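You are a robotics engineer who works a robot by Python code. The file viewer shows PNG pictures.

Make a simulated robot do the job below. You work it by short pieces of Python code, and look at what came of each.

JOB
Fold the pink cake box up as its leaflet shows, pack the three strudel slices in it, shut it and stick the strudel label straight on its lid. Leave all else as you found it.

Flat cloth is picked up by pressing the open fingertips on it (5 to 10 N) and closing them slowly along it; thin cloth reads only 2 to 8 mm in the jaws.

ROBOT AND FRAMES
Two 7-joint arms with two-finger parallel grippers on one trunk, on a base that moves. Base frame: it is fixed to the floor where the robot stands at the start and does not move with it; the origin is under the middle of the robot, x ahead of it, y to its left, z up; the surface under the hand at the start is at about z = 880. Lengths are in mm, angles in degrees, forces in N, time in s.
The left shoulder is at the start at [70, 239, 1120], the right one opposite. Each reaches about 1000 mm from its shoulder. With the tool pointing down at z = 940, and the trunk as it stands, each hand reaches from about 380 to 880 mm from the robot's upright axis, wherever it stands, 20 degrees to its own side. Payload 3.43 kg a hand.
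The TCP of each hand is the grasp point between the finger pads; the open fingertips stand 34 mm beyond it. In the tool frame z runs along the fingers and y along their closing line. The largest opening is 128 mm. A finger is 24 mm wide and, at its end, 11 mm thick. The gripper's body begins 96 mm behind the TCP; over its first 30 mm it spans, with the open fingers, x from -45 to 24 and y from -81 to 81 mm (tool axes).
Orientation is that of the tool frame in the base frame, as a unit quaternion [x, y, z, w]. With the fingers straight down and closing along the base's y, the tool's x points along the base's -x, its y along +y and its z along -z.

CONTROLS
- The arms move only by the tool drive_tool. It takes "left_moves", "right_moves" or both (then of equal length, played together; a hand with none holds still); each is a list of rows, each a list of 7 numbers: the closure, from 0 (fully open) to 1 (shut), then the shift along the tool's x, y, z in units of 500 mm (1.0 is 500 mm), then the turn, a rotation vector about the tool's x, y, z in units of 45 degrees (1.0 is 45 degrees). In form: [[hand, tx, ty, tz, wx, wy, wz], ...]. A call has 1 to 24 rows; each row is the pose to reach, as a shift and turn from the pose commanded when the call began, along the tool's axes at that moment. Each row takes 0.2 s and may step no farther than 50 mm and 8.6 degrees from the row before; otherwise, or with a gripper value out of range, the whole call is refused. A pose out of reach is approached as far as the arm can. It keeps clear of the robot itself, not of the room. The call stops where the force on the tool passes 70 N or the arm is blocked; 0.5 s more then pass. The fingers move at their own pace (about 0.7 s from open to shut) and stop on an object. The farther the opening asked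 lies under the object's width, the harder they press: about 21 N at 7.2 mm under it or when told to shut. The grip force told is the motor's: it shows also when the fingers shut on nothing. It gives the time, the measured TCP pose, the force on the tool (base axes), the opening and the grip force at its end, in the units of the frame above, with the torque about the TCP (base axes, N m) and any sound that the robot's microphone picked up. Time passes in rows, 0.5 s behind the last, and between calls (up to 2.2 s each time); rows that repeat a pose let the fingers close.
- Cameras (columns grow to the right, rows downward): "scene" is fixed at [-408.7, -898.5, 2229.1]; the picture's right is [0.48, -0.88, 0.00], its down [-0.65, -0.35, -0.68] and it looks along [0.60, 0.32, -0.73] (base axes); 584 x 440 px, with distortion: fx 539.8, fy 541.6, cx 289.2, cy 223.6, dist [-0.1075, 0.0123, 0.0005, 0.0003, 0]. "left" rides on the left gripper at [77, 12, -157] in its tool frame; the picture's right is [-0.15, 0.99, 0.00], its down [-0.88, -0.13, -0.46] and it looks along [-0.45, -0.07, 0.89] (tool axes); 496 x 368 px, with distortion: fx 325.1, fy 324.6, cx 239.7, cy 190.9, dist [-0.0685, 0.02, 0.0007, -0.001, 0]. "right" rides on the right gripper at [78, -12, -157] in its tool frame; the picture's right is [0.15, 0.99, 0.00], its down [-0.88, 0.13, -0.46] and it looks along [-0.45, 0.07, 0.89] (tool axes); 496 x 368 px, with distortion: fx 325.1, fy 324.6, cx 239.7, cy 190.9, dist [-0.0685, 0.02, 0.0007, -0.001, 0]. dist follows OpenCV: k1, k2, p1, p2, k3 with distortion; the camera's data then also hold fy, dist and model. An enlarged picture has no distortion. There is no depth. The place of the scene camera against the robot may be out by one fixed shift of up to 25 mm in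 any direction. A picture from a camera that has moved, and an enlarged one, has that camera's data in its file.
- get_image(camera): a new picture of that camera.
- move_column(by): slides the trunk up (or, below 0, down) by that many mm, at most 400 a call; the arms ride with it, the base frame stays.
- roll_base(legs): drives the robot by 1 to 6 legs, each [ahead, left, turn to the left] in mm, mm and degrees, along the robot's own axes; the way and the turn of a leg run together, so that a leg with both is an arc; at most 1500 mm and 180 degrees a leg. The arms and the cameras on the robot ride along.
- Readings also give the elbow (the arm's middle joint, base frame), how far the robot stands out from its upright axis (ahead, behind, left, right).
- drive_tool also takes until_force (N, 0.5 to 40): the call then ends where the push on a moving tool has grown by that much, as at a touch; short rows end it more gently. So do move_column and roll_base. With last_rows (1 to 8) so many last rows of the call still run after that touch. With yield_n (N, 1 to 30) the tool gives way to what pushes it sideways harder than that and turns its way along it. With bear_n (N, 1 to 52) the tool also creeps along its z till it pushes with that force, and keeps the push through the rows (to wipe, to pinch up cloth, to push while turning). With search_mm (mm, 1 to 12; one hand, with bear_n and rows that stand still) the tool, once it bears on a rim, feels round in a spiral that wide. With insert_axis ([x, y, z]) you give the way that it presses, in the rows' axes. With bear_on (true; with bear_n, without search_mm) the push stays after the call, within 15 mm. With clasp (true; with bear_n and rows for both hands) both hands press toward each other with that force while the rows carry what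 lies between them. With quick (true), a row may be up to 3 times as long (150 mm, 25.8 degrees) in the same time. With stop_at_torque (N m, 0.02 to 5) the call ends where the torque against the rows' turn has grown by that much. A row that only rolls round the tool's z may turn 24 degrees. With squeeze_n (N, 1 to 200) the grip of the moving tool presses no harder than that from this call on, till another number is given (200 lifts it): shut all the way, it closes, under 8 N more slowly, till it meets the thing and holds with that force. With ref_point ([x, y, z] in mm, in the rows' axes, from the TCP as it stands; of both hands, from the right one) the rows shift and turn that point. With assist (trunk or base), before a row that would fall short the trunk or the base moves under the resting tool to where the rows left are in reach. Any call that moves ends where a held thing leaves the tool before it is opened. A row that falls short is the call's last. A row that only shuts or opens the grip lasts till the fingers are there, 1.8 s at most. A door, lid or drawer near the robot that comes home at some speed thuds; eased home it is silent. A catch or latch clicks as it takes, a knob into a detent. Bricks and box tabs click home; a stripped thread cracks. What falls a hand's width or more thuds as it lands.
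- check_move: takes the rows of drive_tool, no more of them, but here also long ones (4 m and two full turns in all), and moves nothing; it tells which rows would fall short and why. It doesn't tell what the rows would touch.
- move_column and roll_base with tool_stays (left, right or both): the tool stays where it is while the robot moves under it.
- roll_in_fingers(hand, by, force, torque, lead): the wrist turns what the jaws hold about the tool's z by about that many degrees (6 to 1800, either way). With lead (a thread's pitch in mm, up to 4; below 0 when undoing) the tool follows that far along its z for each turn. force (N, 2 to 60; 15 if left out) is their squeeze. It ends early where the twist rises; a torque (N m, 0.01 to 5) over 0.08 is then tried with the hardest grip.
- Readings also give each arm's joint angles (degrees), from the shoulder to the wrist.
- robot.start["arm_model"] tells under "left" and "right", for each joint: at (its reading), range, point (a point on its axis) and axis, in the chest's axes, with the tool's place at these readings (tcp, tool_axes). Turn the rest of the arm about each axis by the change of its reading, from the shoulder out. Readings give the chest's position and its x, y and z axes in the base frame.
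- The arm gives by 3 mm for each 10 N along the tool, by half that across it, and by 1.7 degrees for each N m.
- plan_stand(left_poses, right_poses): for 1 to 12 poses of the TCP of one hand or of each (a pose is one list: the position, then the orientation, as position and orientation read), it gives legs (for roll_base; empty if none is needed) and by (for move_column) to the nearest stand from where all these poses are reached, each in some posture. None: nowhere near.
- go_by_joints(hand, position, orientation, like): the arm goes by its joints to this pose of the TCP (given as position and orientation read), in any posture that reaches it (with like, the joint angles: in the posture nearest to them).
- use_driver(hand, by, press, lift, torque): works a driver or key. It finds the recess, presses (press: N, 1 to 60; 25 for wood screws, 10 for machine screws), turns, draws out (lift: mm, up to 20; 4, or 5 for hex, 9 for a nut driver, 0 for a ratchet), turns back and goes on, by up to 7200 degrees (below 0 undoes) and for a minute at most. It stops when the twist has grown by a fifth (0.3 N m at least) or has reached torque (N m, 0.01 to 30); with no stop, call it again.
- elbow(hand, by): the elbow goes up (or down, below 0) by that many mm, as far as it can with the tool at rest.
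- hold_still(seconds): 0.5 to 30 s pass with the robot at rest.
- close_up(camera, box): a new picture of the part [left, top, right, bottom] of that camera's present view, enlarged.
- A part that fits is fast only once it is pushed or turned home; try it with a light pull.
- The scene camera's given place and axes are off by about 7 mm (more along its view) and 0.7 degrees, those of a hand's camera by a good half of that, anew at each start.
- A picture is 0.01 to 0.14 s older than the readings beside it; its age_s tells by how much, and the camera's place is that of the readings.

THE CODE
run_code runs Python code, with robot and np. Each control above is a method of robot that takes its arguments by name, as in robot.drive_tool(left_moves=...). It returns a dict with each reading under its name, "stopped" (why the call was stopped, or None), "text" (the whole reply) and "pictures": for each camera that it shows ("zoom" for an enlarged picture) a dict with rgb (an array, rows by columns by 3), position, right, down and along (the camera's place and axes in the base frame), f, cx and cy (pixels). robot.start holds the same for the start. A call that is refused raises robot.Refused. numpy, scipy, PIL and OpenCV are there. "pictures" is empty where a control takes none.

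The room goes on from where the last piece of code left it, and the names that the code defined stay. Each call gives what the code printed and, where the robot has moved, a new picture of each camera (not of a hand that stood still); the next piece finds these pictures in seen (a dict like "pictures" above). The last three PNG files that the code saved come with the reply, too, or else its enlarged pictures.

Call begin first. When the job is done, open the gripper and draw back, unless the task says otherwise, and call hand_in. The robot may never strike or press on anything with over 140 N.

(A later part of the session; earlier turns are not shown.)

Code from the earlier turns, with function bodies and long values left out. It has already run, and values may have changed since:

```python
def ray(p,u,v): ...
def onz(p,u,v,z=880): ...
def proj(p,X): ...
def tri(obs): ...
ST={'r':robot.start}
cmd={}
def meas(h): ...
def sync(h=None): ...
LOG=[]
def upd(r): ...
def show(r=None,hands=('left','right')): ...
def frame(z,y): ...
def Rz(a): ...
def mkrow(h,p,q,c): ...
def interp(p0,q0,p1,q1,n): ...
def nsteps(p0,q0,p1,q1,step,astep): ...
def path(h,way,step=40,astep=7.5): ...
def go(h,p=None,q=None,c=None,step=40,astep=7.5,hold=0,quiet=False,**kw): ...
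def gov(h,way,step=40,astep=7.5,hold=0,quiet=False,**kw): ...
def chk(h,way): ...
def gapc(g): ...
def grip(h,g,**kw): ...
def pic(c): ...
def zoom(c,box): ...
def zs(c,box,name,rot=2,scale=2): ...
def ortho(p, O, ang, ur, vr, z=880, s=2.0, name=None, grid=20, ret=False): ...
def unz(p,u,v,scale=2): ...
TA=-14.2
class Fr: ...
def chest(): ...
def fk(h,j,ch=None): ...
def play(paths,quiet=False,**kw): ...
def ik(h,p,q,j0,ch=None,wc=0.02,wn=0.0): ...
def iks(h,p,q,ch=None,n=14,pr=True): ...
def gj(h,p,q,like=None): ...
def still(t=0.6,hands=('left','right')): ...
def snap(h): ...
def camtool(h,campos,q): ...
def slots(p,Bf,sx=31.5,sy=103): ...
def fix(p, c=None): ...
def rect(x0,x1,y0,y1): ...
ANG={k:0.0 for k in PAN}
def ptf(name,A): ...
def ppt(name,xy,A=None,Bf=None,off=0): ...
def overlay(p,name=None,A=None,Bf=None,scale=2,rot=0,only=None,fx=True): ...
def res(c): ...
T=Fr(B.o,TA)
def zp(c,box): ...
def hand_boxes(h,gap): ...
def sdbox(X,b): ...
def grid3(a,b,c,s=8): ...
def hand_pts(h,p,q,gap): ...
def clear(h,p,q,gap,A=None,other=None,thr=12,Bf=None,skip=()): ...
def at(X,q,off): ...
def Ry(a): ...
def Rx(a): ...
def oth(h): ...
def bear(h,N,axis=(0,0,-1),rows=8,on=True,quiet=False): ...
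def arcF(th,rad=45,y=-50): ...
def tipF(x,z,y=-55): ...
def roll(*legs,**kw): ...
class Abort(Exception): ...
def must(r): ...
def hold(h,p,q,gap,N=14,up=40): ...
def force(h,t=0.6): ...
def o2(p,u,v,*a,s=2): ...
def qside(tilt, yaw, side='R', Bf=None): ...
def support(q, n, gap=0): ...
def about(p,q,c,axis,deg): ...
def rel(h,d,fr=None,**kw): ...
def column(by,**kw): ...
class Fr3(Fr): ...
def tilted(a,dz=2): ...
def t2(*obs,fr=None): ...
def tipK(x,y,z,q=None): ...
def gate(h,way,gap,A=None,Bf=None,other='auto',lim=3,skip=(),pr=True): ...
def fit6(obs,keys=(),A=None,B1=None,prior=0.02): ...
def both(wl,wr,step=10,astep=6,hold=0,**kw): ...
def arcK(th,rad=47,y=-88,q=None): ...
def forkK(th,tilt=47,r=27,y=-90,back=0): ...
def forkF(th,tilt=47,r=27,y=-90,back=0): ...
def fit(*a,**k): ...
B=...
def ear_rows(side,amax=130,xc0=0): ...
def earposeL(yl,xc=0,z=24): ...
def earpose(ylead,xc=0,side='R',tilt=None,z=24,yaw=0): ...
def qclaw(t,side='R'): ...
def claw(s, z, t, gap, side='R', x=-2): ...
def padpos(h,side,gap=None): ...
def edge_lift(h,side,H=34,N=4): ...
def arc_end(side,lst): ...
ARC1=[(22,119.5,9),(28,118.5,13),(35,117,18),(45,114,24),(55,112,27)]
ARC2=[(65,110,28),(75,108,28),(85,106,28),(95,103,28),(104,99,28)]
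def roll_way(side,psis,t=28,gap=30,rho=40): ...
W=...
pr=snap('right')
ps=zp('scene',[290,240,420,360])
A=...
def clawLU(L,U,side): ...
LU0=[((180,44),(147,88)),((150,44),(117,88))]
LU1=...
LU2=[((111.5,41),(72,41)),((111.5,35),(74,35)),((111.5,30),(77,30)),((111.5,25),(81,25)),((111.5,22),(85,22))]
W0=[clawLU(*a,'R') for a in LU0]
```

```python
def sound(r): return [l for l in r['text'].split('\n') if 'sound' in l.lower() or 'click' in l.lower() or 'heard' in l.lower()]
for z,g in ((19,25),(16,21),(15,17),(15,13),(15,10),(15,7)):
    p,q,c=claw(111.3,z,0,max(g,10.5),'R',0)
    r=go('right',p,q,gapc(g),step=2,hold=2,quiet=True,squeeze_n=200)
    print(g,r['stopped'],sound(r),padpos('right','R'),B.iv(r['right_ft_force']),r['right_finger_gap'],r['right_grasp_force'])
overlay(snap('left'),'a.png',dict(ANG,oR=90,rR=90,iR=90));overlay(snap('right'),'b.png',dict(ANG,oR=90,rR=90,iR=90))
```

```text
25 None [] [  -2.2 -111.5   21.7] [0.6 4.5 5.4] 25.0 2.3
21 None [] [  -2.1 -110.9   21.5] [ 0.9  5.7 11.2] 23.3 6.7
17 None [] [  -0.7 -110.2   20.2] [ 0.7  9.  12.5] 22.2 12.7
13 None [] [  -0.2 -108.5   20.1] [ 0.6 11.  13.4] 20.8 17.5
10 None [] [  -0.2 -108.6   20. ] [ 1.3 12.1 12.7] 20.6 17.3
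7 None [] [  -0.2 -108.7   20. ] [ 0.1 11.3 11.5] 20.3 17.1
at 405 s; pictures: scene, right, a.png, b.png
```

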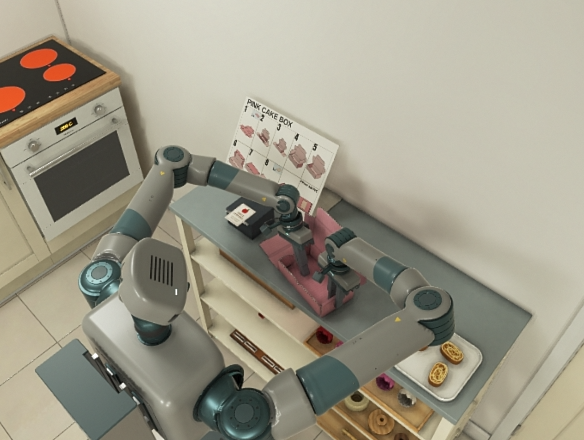

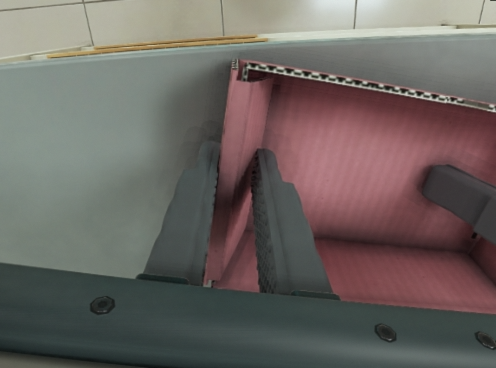

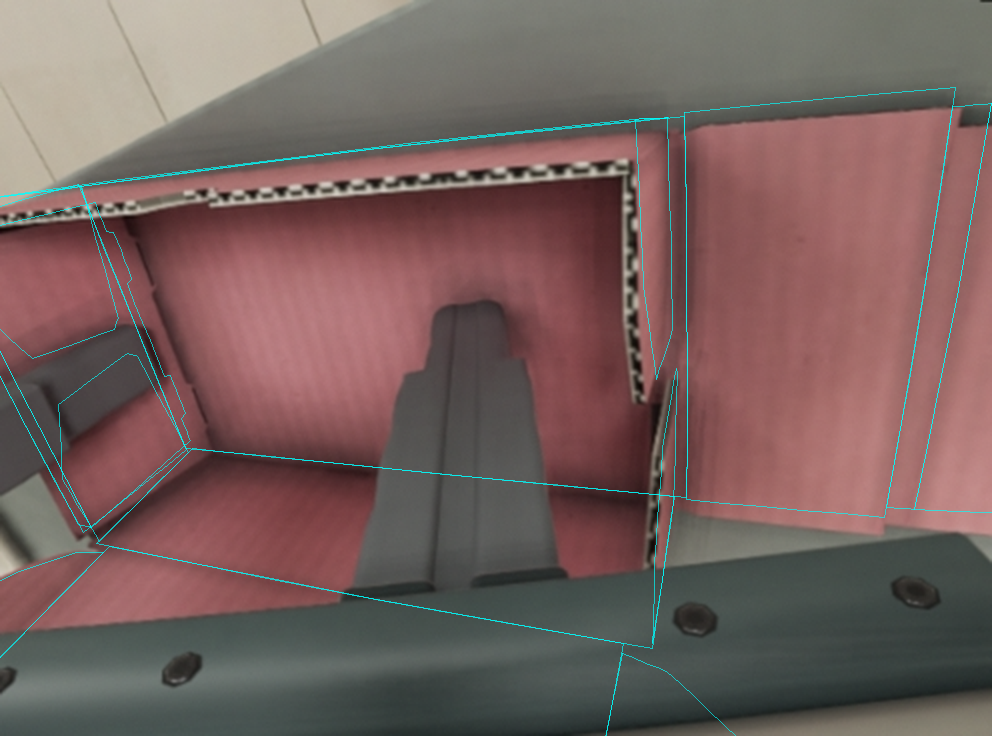

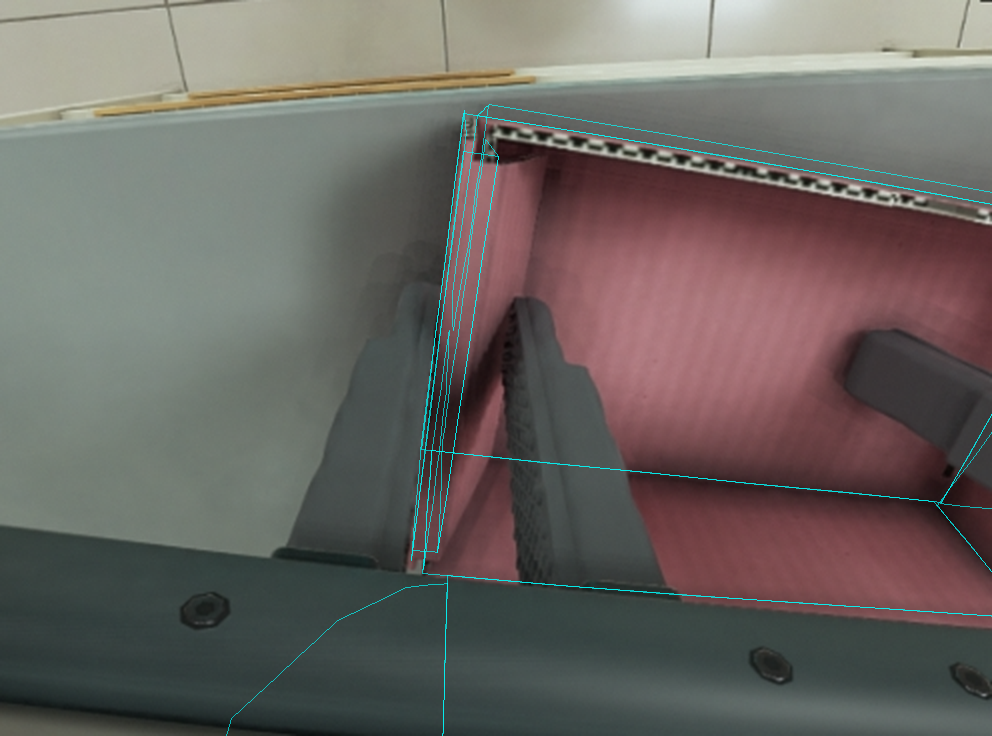

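```python
for z,yc in ((19,103),(22,103),(24,104),(26,105)):
    p,q,c=claw(yc+5,z,0,10,'R',0)
    r=go('right',p,q,gapc(4),step=1.5,hold=2,quiet=True)
    print(z,r['stopped'],sound(r),padpos('right','R'),B.iv(r['right_ft_force']),r['right_finger_gap'],r['right_grasp_force'])
    if r['right_finger_gap']<12: break
print(r['text'][-300:])
overlay(snap('left'),'a.png',dict(ANG,oR=90,rR=90,iR=90));overlay(snap('right'),'b.png',dict(ANG,oR=90,rR=90,iR=90))
```

```text
19 None [] [   0.2 -109.3   21.4] [0.6 6.2 4.8] 18.8 17.9
22 None [] [   0.7 -109.6   21.8] [-0.6  5.3  0.2] 16.6 13.6
24 None [] [  -0.5 -109.8   22.7] [-0.5 -0.3 -2.4] 8.3 15.5
n about the tool's z of: [280.0, -80.0]
trunk travel left (down, up): [-695.0, 245.0]
robot x, y, heading: [-108.8, -384.8, -14.2]
stands out: [682.0, 299.0, 530.0, 447.0]
chest position: [-103.6, -385.2, 1214.4]
chest axes: [[0.9694, -0.2455, -0.0027], [0.2455, 0.9694, 0.0], [0.0026, -0.0007, 1.0]]
at 408 s; pictures: scene, right, a.png, b.png
```

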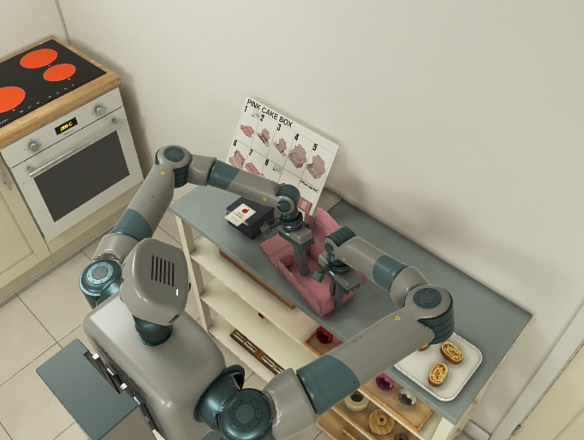

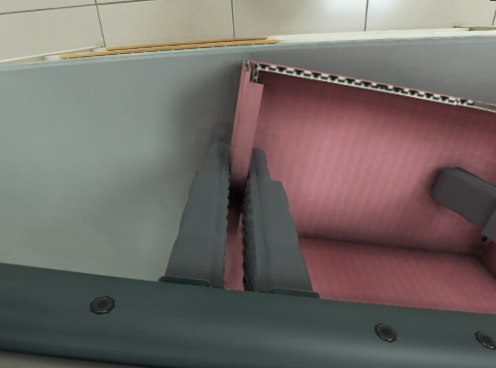

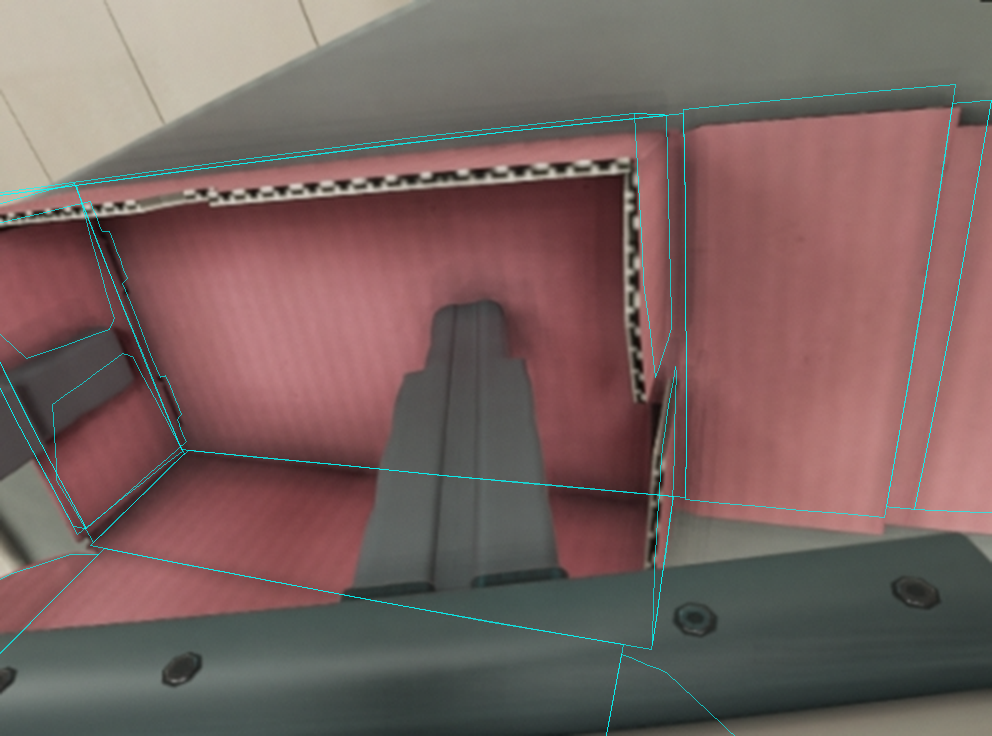

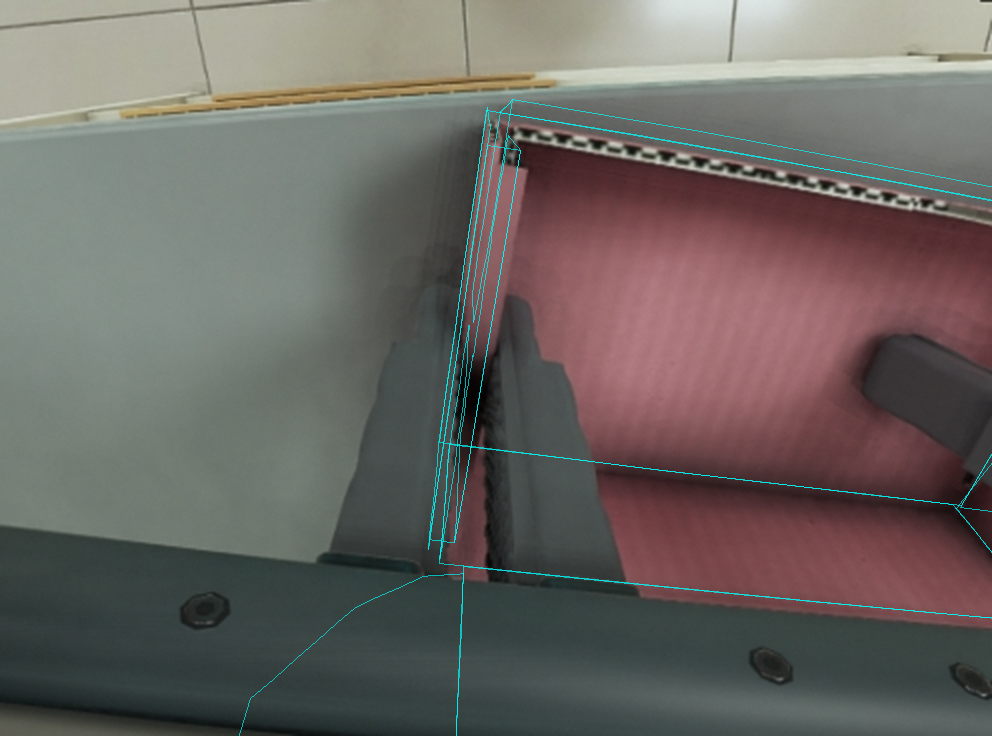

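```python
def extra(t):
    known=('time','left_','right_','trunk travel','robot x','stands out','chest ','right joints','left joints')
    return [l for l in t.split('\n') if l.strip() and not l.startswith(known)]
print([extra(t) for t in LOG[-4:]])
zs('left',[30,95,130,235],'a.png',rot=0,scale=1.6)
for z in (21,19,17.5):
    p,q,c=claw(110,z,0,10,'R',0)
    r=go('right',p,q,gapc(2),step=1,hold=2,quiet=True)
    print(z,r['stopped'],extra(r['text']),padpos('right','R'),B.iv(r['right_ft_force']),r['right_finger_gap'],r['right_grasp_force'])
zs('left',[30,95,130,235],'b.png',rot=0,scale=1.6)
```

```text
[[], [], [], []]
21 None [] [  -0.5 -109.8   22.7] [0.5 1.  4.7] 8.3 14.9
19 None [] [  -0.6 -109.8   22.7] [-0.2 -0.1  8.4] 8.3 15.1
17.5 None [] [  -0.6 -109.8   22.2] [ 0.2  0.3 10.7] 8.4 15.3
at 411 s; pictures: scene, a.png, b.png
```

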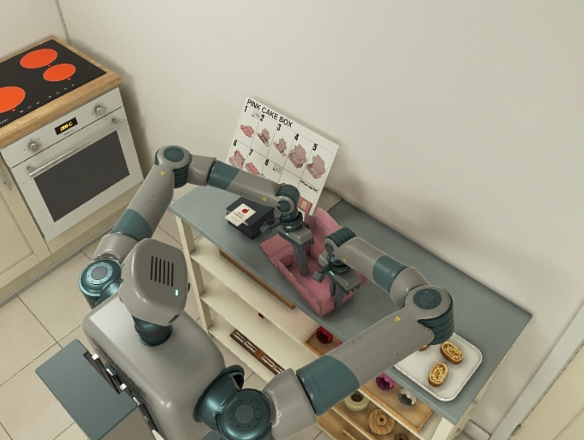

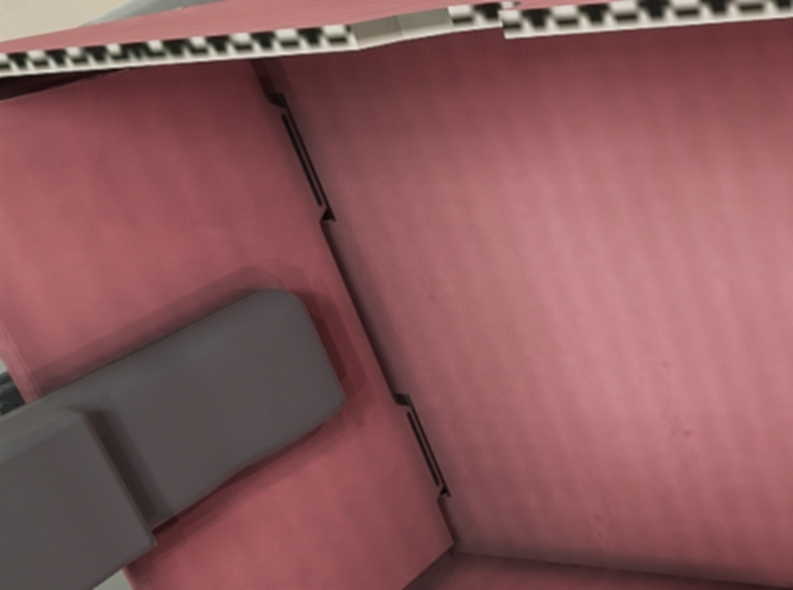

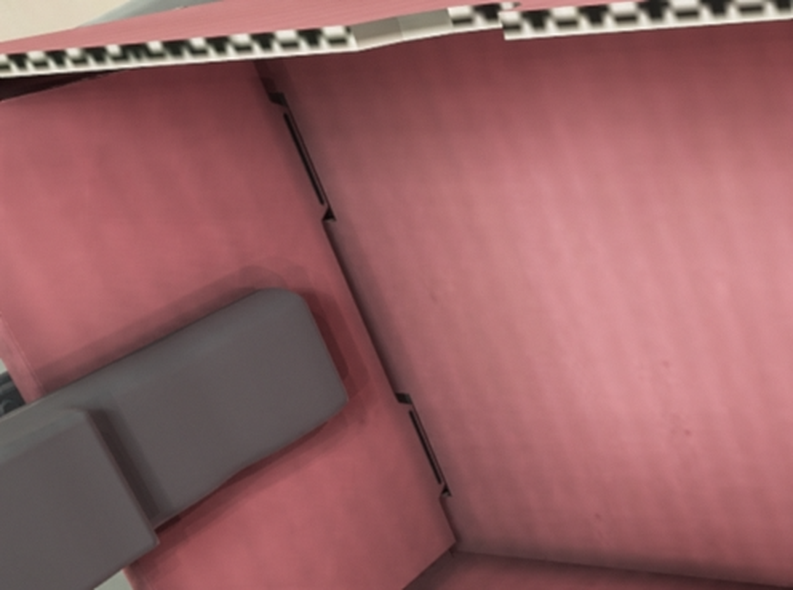

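```python
print([ (i,[l for l in t.split('\n') if 'lick' in l or 'ound' in l]) for i,t in enumerate(LOG) if t and ('lick' in t or 'sound' in t)])
p,q,c=claw(110,22,0,10,'R',0)
go('right',p,q,gapc(2),step=1,hold=1,quiet=True)
r=go('right',p+B.v([0,2,0]),q,gapc(16),hold=4)
zs('left',[30,95,130,235],'a.png',rot=0,scale=1.6)
zs('right',[190,50,310,300],'b.png',rot=0,scale=1.6)
```

```text
[]
t=413.7 stop=None
  R p=[ 434.4 -587.1  935.3] z=[ 0.002 -0.    -1.   ] y=[0.44  0.898 0.   ] F=[ 0.4 -0.5 -0.2] T=[0.0, 0.0, 0.02] gap=15.7 gf=0.0
  right joints allow a turn about the tool's z of: [280.0, -80.0]
at 414 s; pictures: scene, right, a.png, b.png
```

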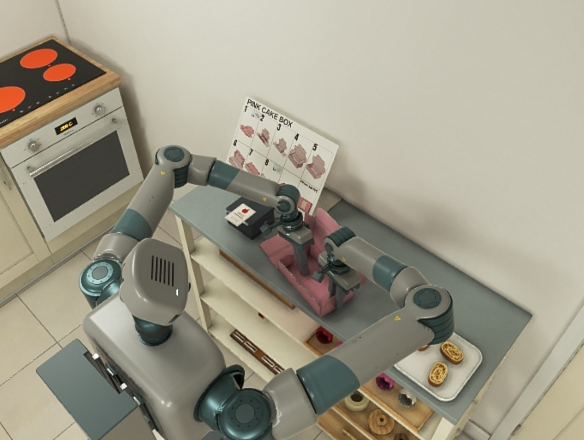

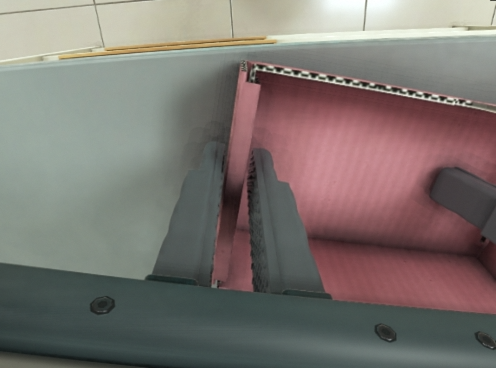

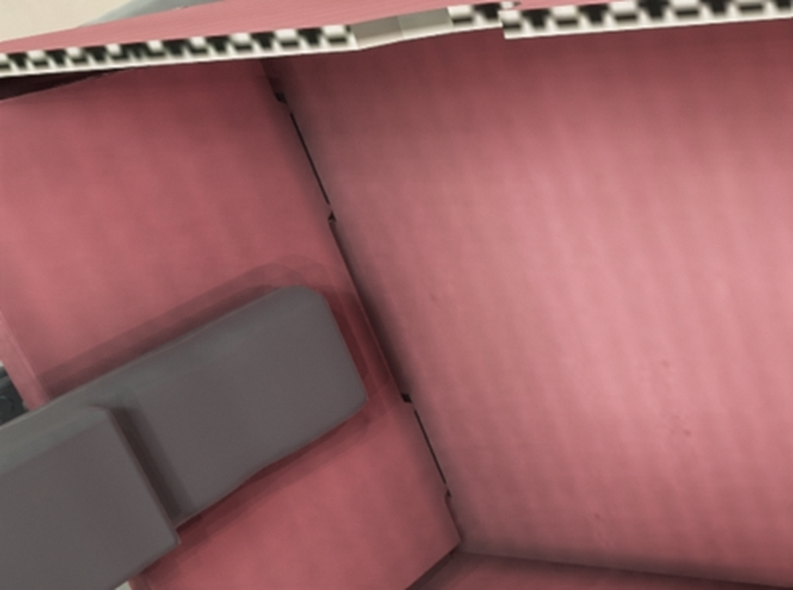

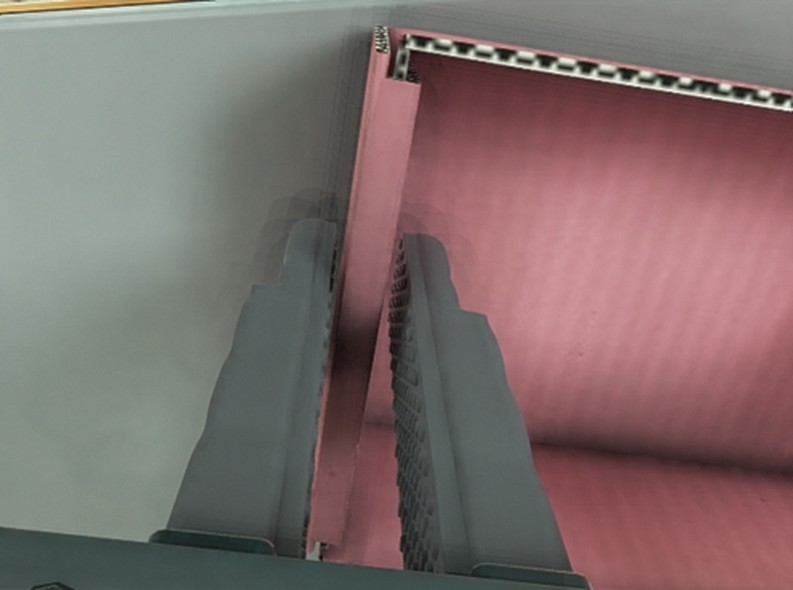

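```python
ANG.update(oR=90,rR=90,iR=90,F=88,K=87)
r=go('right',c=gapc(45),hold=3)
zs('left',[30,95,130,235],'a.png',rot=0,scale=1.6)
must(rel('right',[0,0,58],step=20,quiet=True))
q=qclaw(0); 
must(go('right',at(B.p(0,-105,74),q,(0,0,34)),q,c=1,hold=3,quiet=True))
r=go('right',at(B.p(0,-105,52),q,(0,0,34)),step=1,until_force=3,quiet=True); print(extra(r['text']),B.inv(meas('right')[0])-[0,0,34])
r=bear('right',10,on=False); print(B.inv(meas('right')[0])-[0,0,34])
zs('left',[30,95,130,235],'b.png',rot=0,scale=1.6)
must(rel('right',[0,0,25],step=5))
zs('left',[30,95,130,235],'c.png',rot=0,scale=1.6)
```

```text
t=415.3 stop=None
  R p=[ 434.7 -587.   935.1] z=[ 0.002 -0.    -1.   ] y=[0.44  0.898 0.   ] F=[ 0.  -0.2 -0.1] T=[0.0, -0.01, -0.01] gap=44.5 gf=0.2
  right joints allow a turn about the tool's z of: [280.0, -80.0]
['heard: click, click', "stopped in row 14 (right hand): the force on the tool changed by as much as was asked; the commanded pose now lies on the row's line, as far along as the tool got"] [  -0.7 -106.2   63. ]
t=422.6 stop=None
  R p=[ 432.2 -589.   976.6] z=[ 0.005  0.003 -1.   ] y=[0.44  0.898 0.005] F=[ 0.2  0.4 10.1] T=[0.03, 0.04, 0.06] gap=0.1 gf=14.4
  right joints allow a turn about the tool's z of: [280.0, -80.0]
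[  -1.5 -106.2   62.6]
t=424.0 stop=None
  R p=[ 433.3 -589.6  996.9] z=[-0.001  0.002 -1.   ] y=[0.442 0.897 0.001] F=[-0.3 -1.1 -0.4] T=[0.0, -0.01, 0.02] gap=0.1 gf=14.4
  right joints allow a turn about the tool's z of: [280.0, -80.0]
at 424 s; pictures: scene, right, a.png, b.png, c.png
```

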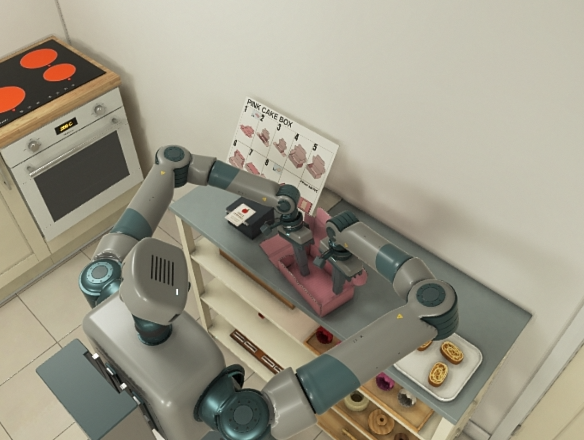

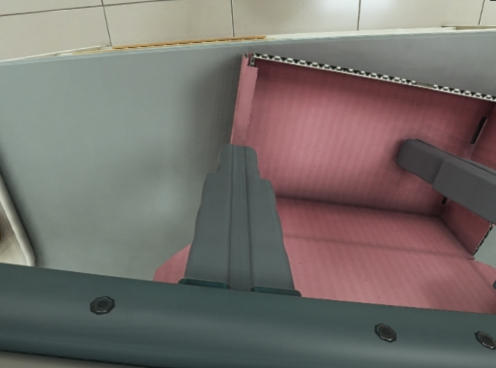

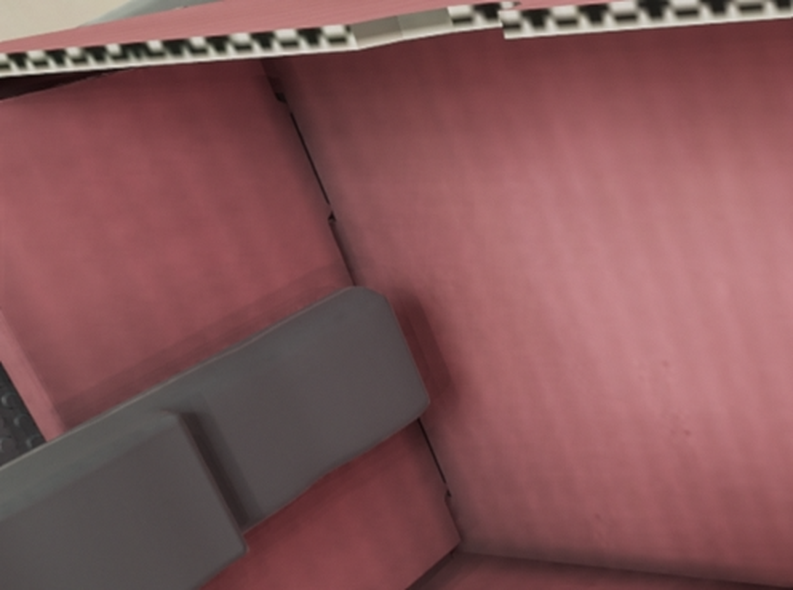

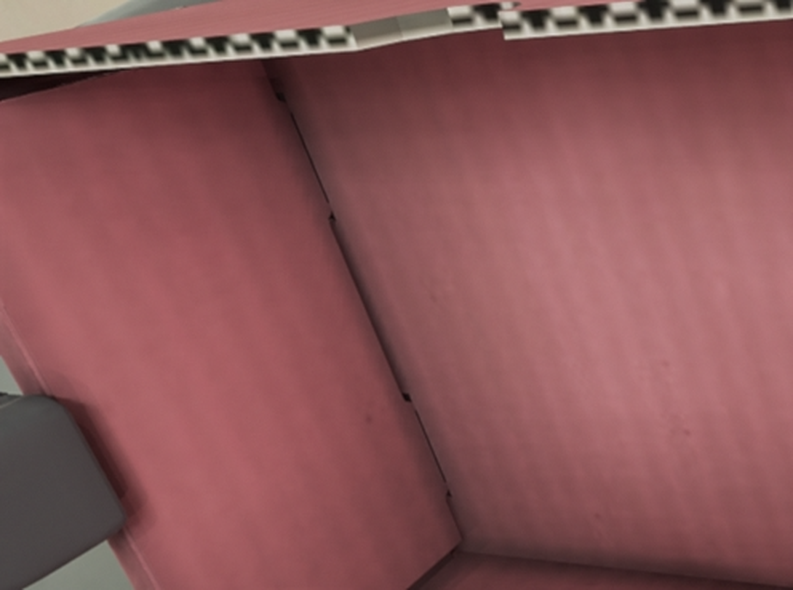

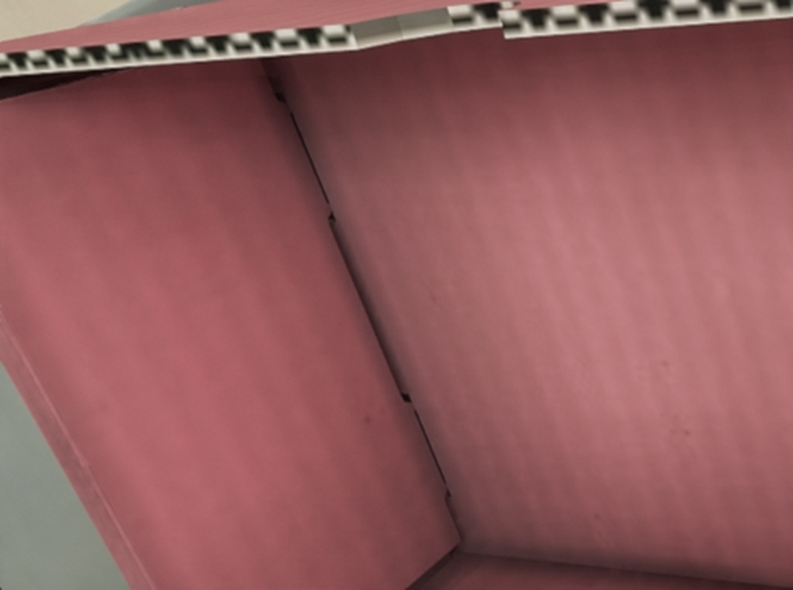

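```python
sync('left'); must(rel('left',[0,0,8],step=4,quiet=True)); must(gov('left',[(cmd['left'][0]+B.v([-12,0,100]),),(B.p(-40,150,200),qclaw(10,'L'))],step=30,quiet=True))
q=qclaw(0); pg=at(B.p(0,-105.3,30),q,(0,0,34))
must(go('right',pg+[0,0,48],q,c=gapc(36),hold=2,quiet=True)); must(go('right',pg,step=8,until_force=4,quiet=True))
go('right',c=gapc(2),hold=3)
Bn=Fr(T.p(0,-75,0),TA)
def carry(p,q,B1,B2): return B2.p(B1.inv(p)),B2.R*B1.R.inv()*q
p2,q2=carry(pg,q,B,Bn)
must(gov('right',[(pg+[0,0,1],q),(p2+[0,0,1],q2),(p2,q2)],step=8,astep=1.5,hold=1))
B=Bn
go('right',c=gapc(36),hold=3,quiet=True); must(rel('right',[0,0,60],step=20,quiet=True))
pr=snap('right');pl=snap('left');ps=zp('scene',[270,215,410,350])
overlay(pr,'a.png');overlay(pl,'b.png');overlay(ps,'c.png')
```

```text
t=432.4 stop=None
  R p=[ 434.5 -589.7  939.7] z=[-0.012 -0.006 -1.   ] y=[ 0.433  0.901 -0.01 ] F=[0.  0.3 0.4] T=[0.02, -0.04, -0.07] gap=9.0 gf=21.2
  right joints allow a turn about the tool's z of: [280.0, -80.0]
t=435.7 stop=None
  R p=[ 444.8 -682.3  940.4] z=[-0.01  -0.003 -1.   ] y=[ 0.24   0.971 -0.005] F=[-1.2 -0.4  0.7] T=[0.03, -0.06, 0.0] gap=8.9 gf=21.3
  right joints allow a turn about the tool's z of: [290.0, -50.0]
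at 438 s; pictures: scene, right, left, a.png, b.png, c.png
```

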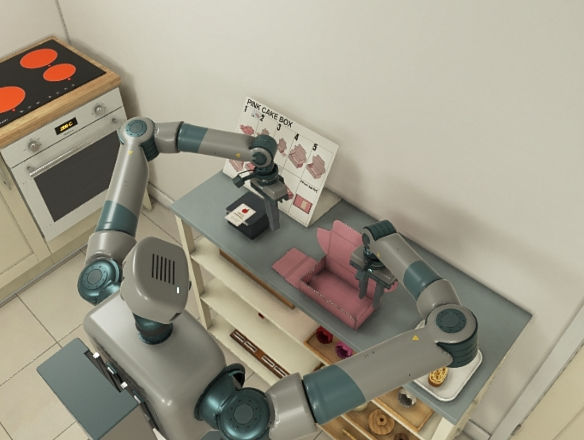

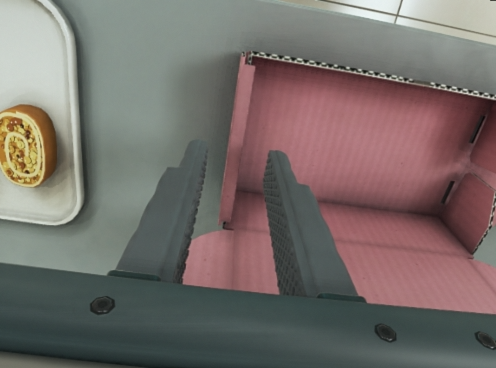

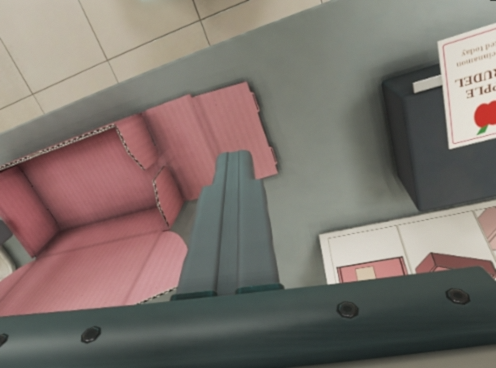

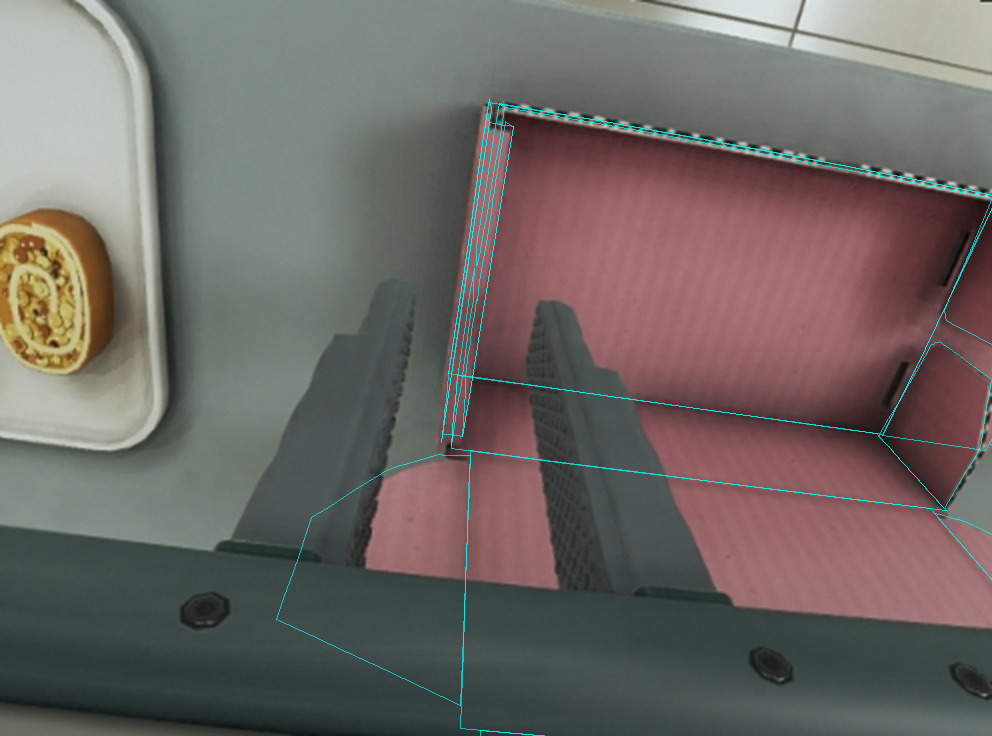

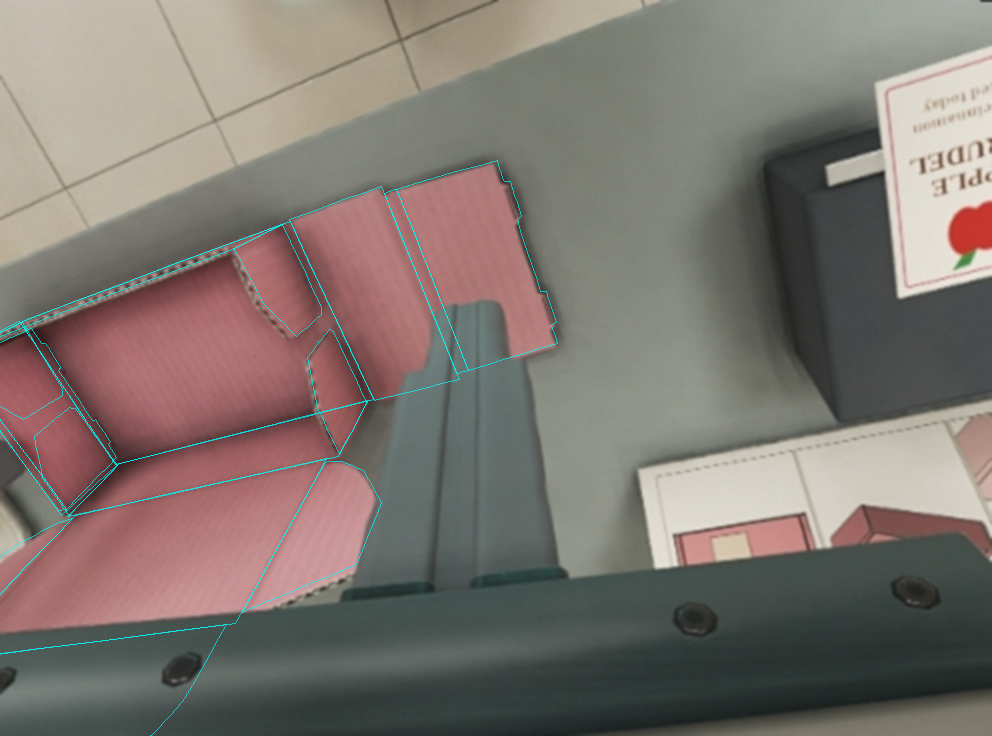

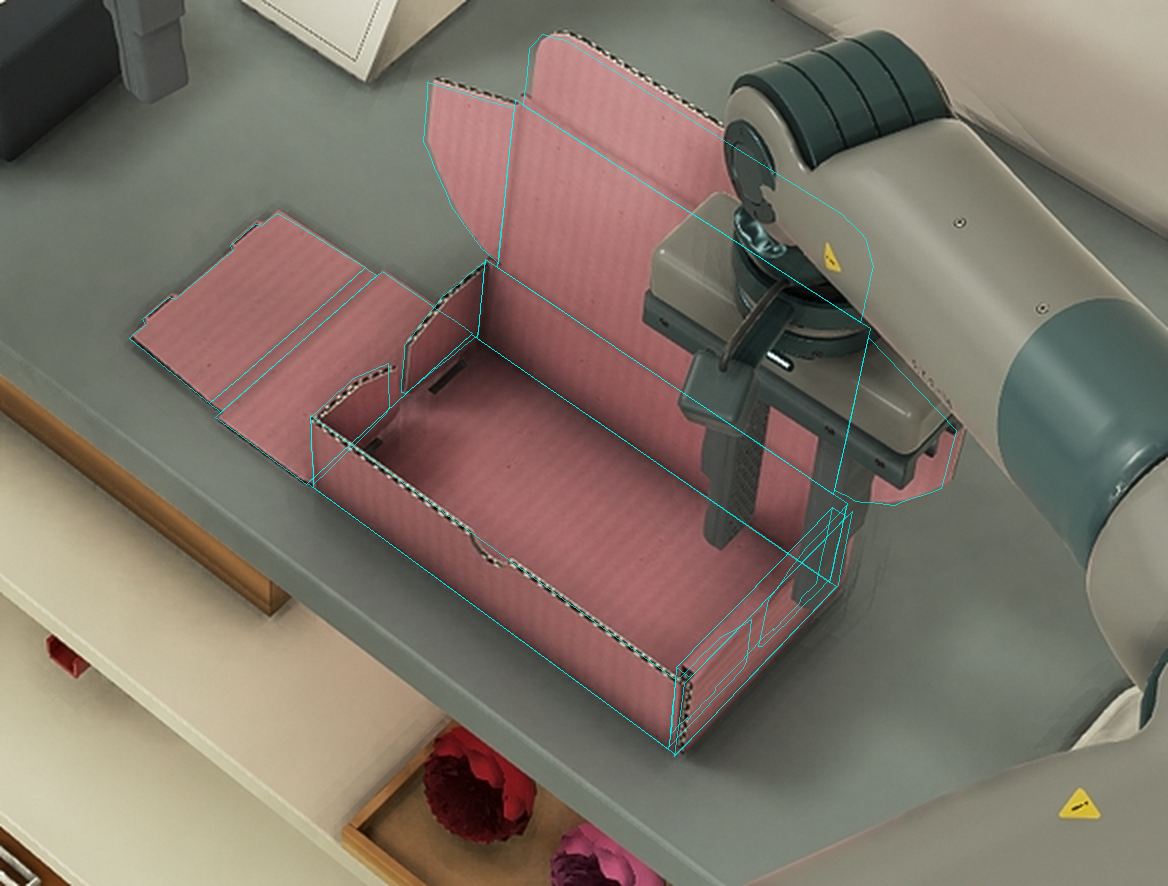

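```python
B,A=fit([o2(ps,447,377,'base',31.35,102.65,1),o2(ps,278,212,'iL',53.5,232,1),o2(ps,131,337,'iL',-53.5,232,1),o2(pr,956,258,'base',-31.35,102.65,1),o2(pr,896,384,'base',31.35,102.65,1),o2(pl,497,161,'iL',-53.5,232,1),o2(pl,556,343,'iL',53.5,232,1),o2(pr,503,108,'F',-118,-105.5),o2(pr,448,455,'K',118,-105.5),o2(ps,434,79,'dL',208,148)],['F','K'])
ANG.update(A)
qH=qclaw(18,'R'); pH=at(B.p(-2,-50,2.5),qH,(0,-8,34))
print(clear('right',pH,qH,0))
must(go('right',pH+[0,0,85],qH,c=1,step=25,quiet=True)); hold('right',pH,qH,0,N=22)
W=[claw(242,90,5,60,'L',0),claw(242,12,5,60,'L',0)]
if gate('left',W,60):
    must(gov('left',W,step=25,quiet=True))
    r=go('left',*claw(242,-6,5,60,'L',0),step=1.5,until_force=2.5,quiet=True); print(bool(r['stopped']),padpos('left','L'),force('left'))
    r=rel('left',[0,-18,0],B,step=1.5,until_force=3,quiet=True); print(bool(r['stopped']),padpos('left','L'),force('left'))
    if r['stopped'] and 226<padpos('left','L')[1]<237:
        r=edge_lift('left','L'); print(padpos('left','L'),force('left'))
overlay(snap('left'),'a.png',dict(ANG,oL=13,rL=4,iL=4))
```

```text
pose T [  0.6 -75.6   0. ] ang 0.2 {'F': np.float64(87.2), 'K': np.float64(85.6)} res [1.1 0.1 0.4 0.9 0.5 0.9 0.7 0.2 1.  0.4]
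['base/tip- 1', 'base/tip+ 4', 'table/tip- 2', 'table/tip+ 5']
t=444.0 stop=None
  R p=[ 455.2 -632.3  916.5] z=[ 0.067  0.3   -0.952] y=[0.231 0.923 0.307] F=[-4.6  0.4 21.1] T=[-0.03, 0.13, -0.02] gap=0.0 gf=17.0
  right joints allow a turn about the tool's z of: [310.0, -50.0]
  0 []
  1 ['table/tip+ 11']
every row is in reach
True [ -1. 244.   2.] [-0.7 -0.3  0.8]
True [ -1.5 230.6   1.4] [-0.6  1.8 -0.3]
t=457.2 stop=None
  L p=[ 518.  -389.6  951.2] z=[-0.021 -0.068 -0.997] y=[ 0.244  0.967 -0.071] F=[-0.2  1.3 -0.3] T=[0.09, 0.01, 0.07] gap=60.7 gf=1.0
  left joints allow a turn about the tool's z of: [50.0, -300.0]
[ -0.2 225.3  35.1] [-0.5  1.5  0.1]
at 458 s; pictures: scene, right, left, a.png
```

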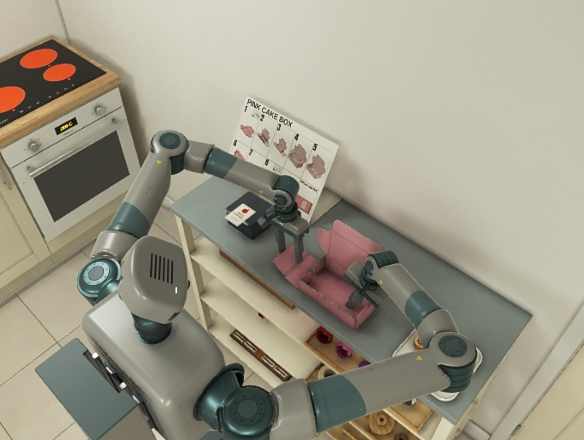

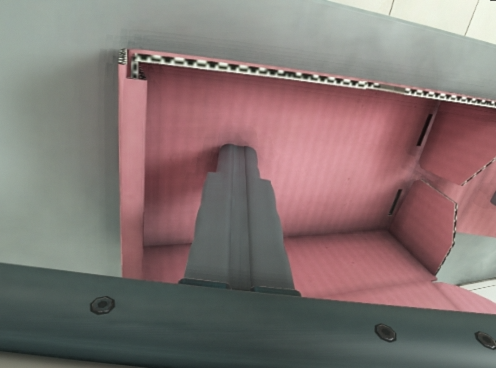

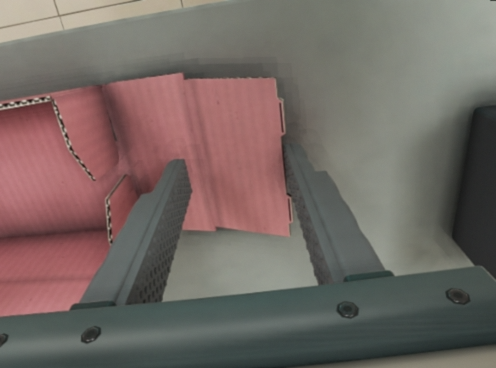

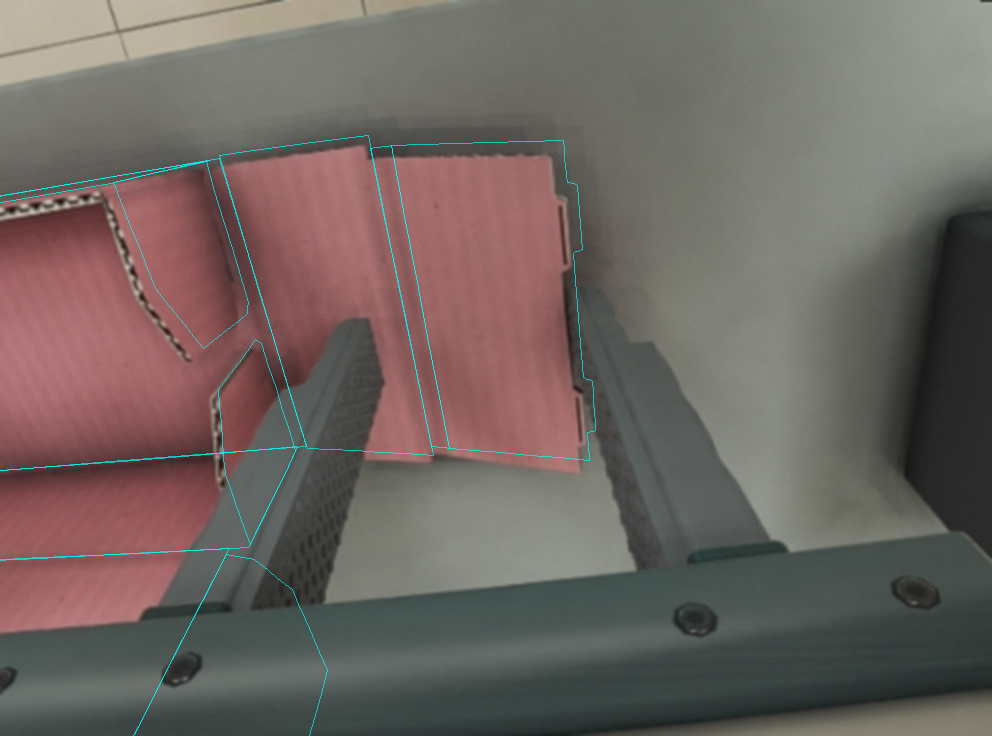

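```python
pr=snap('right'); overlay(pr,'a.png',dict(ANG,oL=13,rL=4,iL=4))
print(clear('left',*roll_way('L',[190])[0][:2],30,dict(ANG,oL=90,rL=58,iL=42),oth('left')))
r=must(gov('left',arc_end('L',ARC1),step=6,astep=3,until_force=8,quiet=True)); print(padpos('left','L'),force('left'))
r=must(gov('left',arc_end('L',ARC2),step=6,astep=3,until_force=6,quiet=True)); print(padpos('left','L'),force('left'))
r=must(gov('left',roll_way('L',[130,140,150,160,170,180,190]),step=4,astep=3,until_force=7,quiet=True)); print(padpos('left','L'),force('left'))
overlay(zp('scene',[270,215,410,350]),'b.png',dict(ANG,oL=90,rL=70,iL=28))
W=roll_way('L',[175,160,145,130])+[claw(105,102,28,30,'L',0),claw(140,102,28,30,'L',0),claw(175,95,28,30,'L',0),claw(205,100,28,30,'L',0)]
must(gov('left',W,step=8,astep=3,quiet=True))
pl=snap('left'); ps=zp('scene',[270,215,410,350]); overlay(ps,'c.png',dict(ANG,oL=68,rL=48,iL=4))
```

```text
['iL/tip+ -1']
[ -0.4 173.1  94.5] [0.5 0.1 0.8]
[ 0.3 84.9 99.5] [1.  1.8 0.1]
[-1.3 60.4 62.9] [ 0.4 -0.2  2.2]
at 477 s; pictures: scene, left, a.png, b.png, c.png
```

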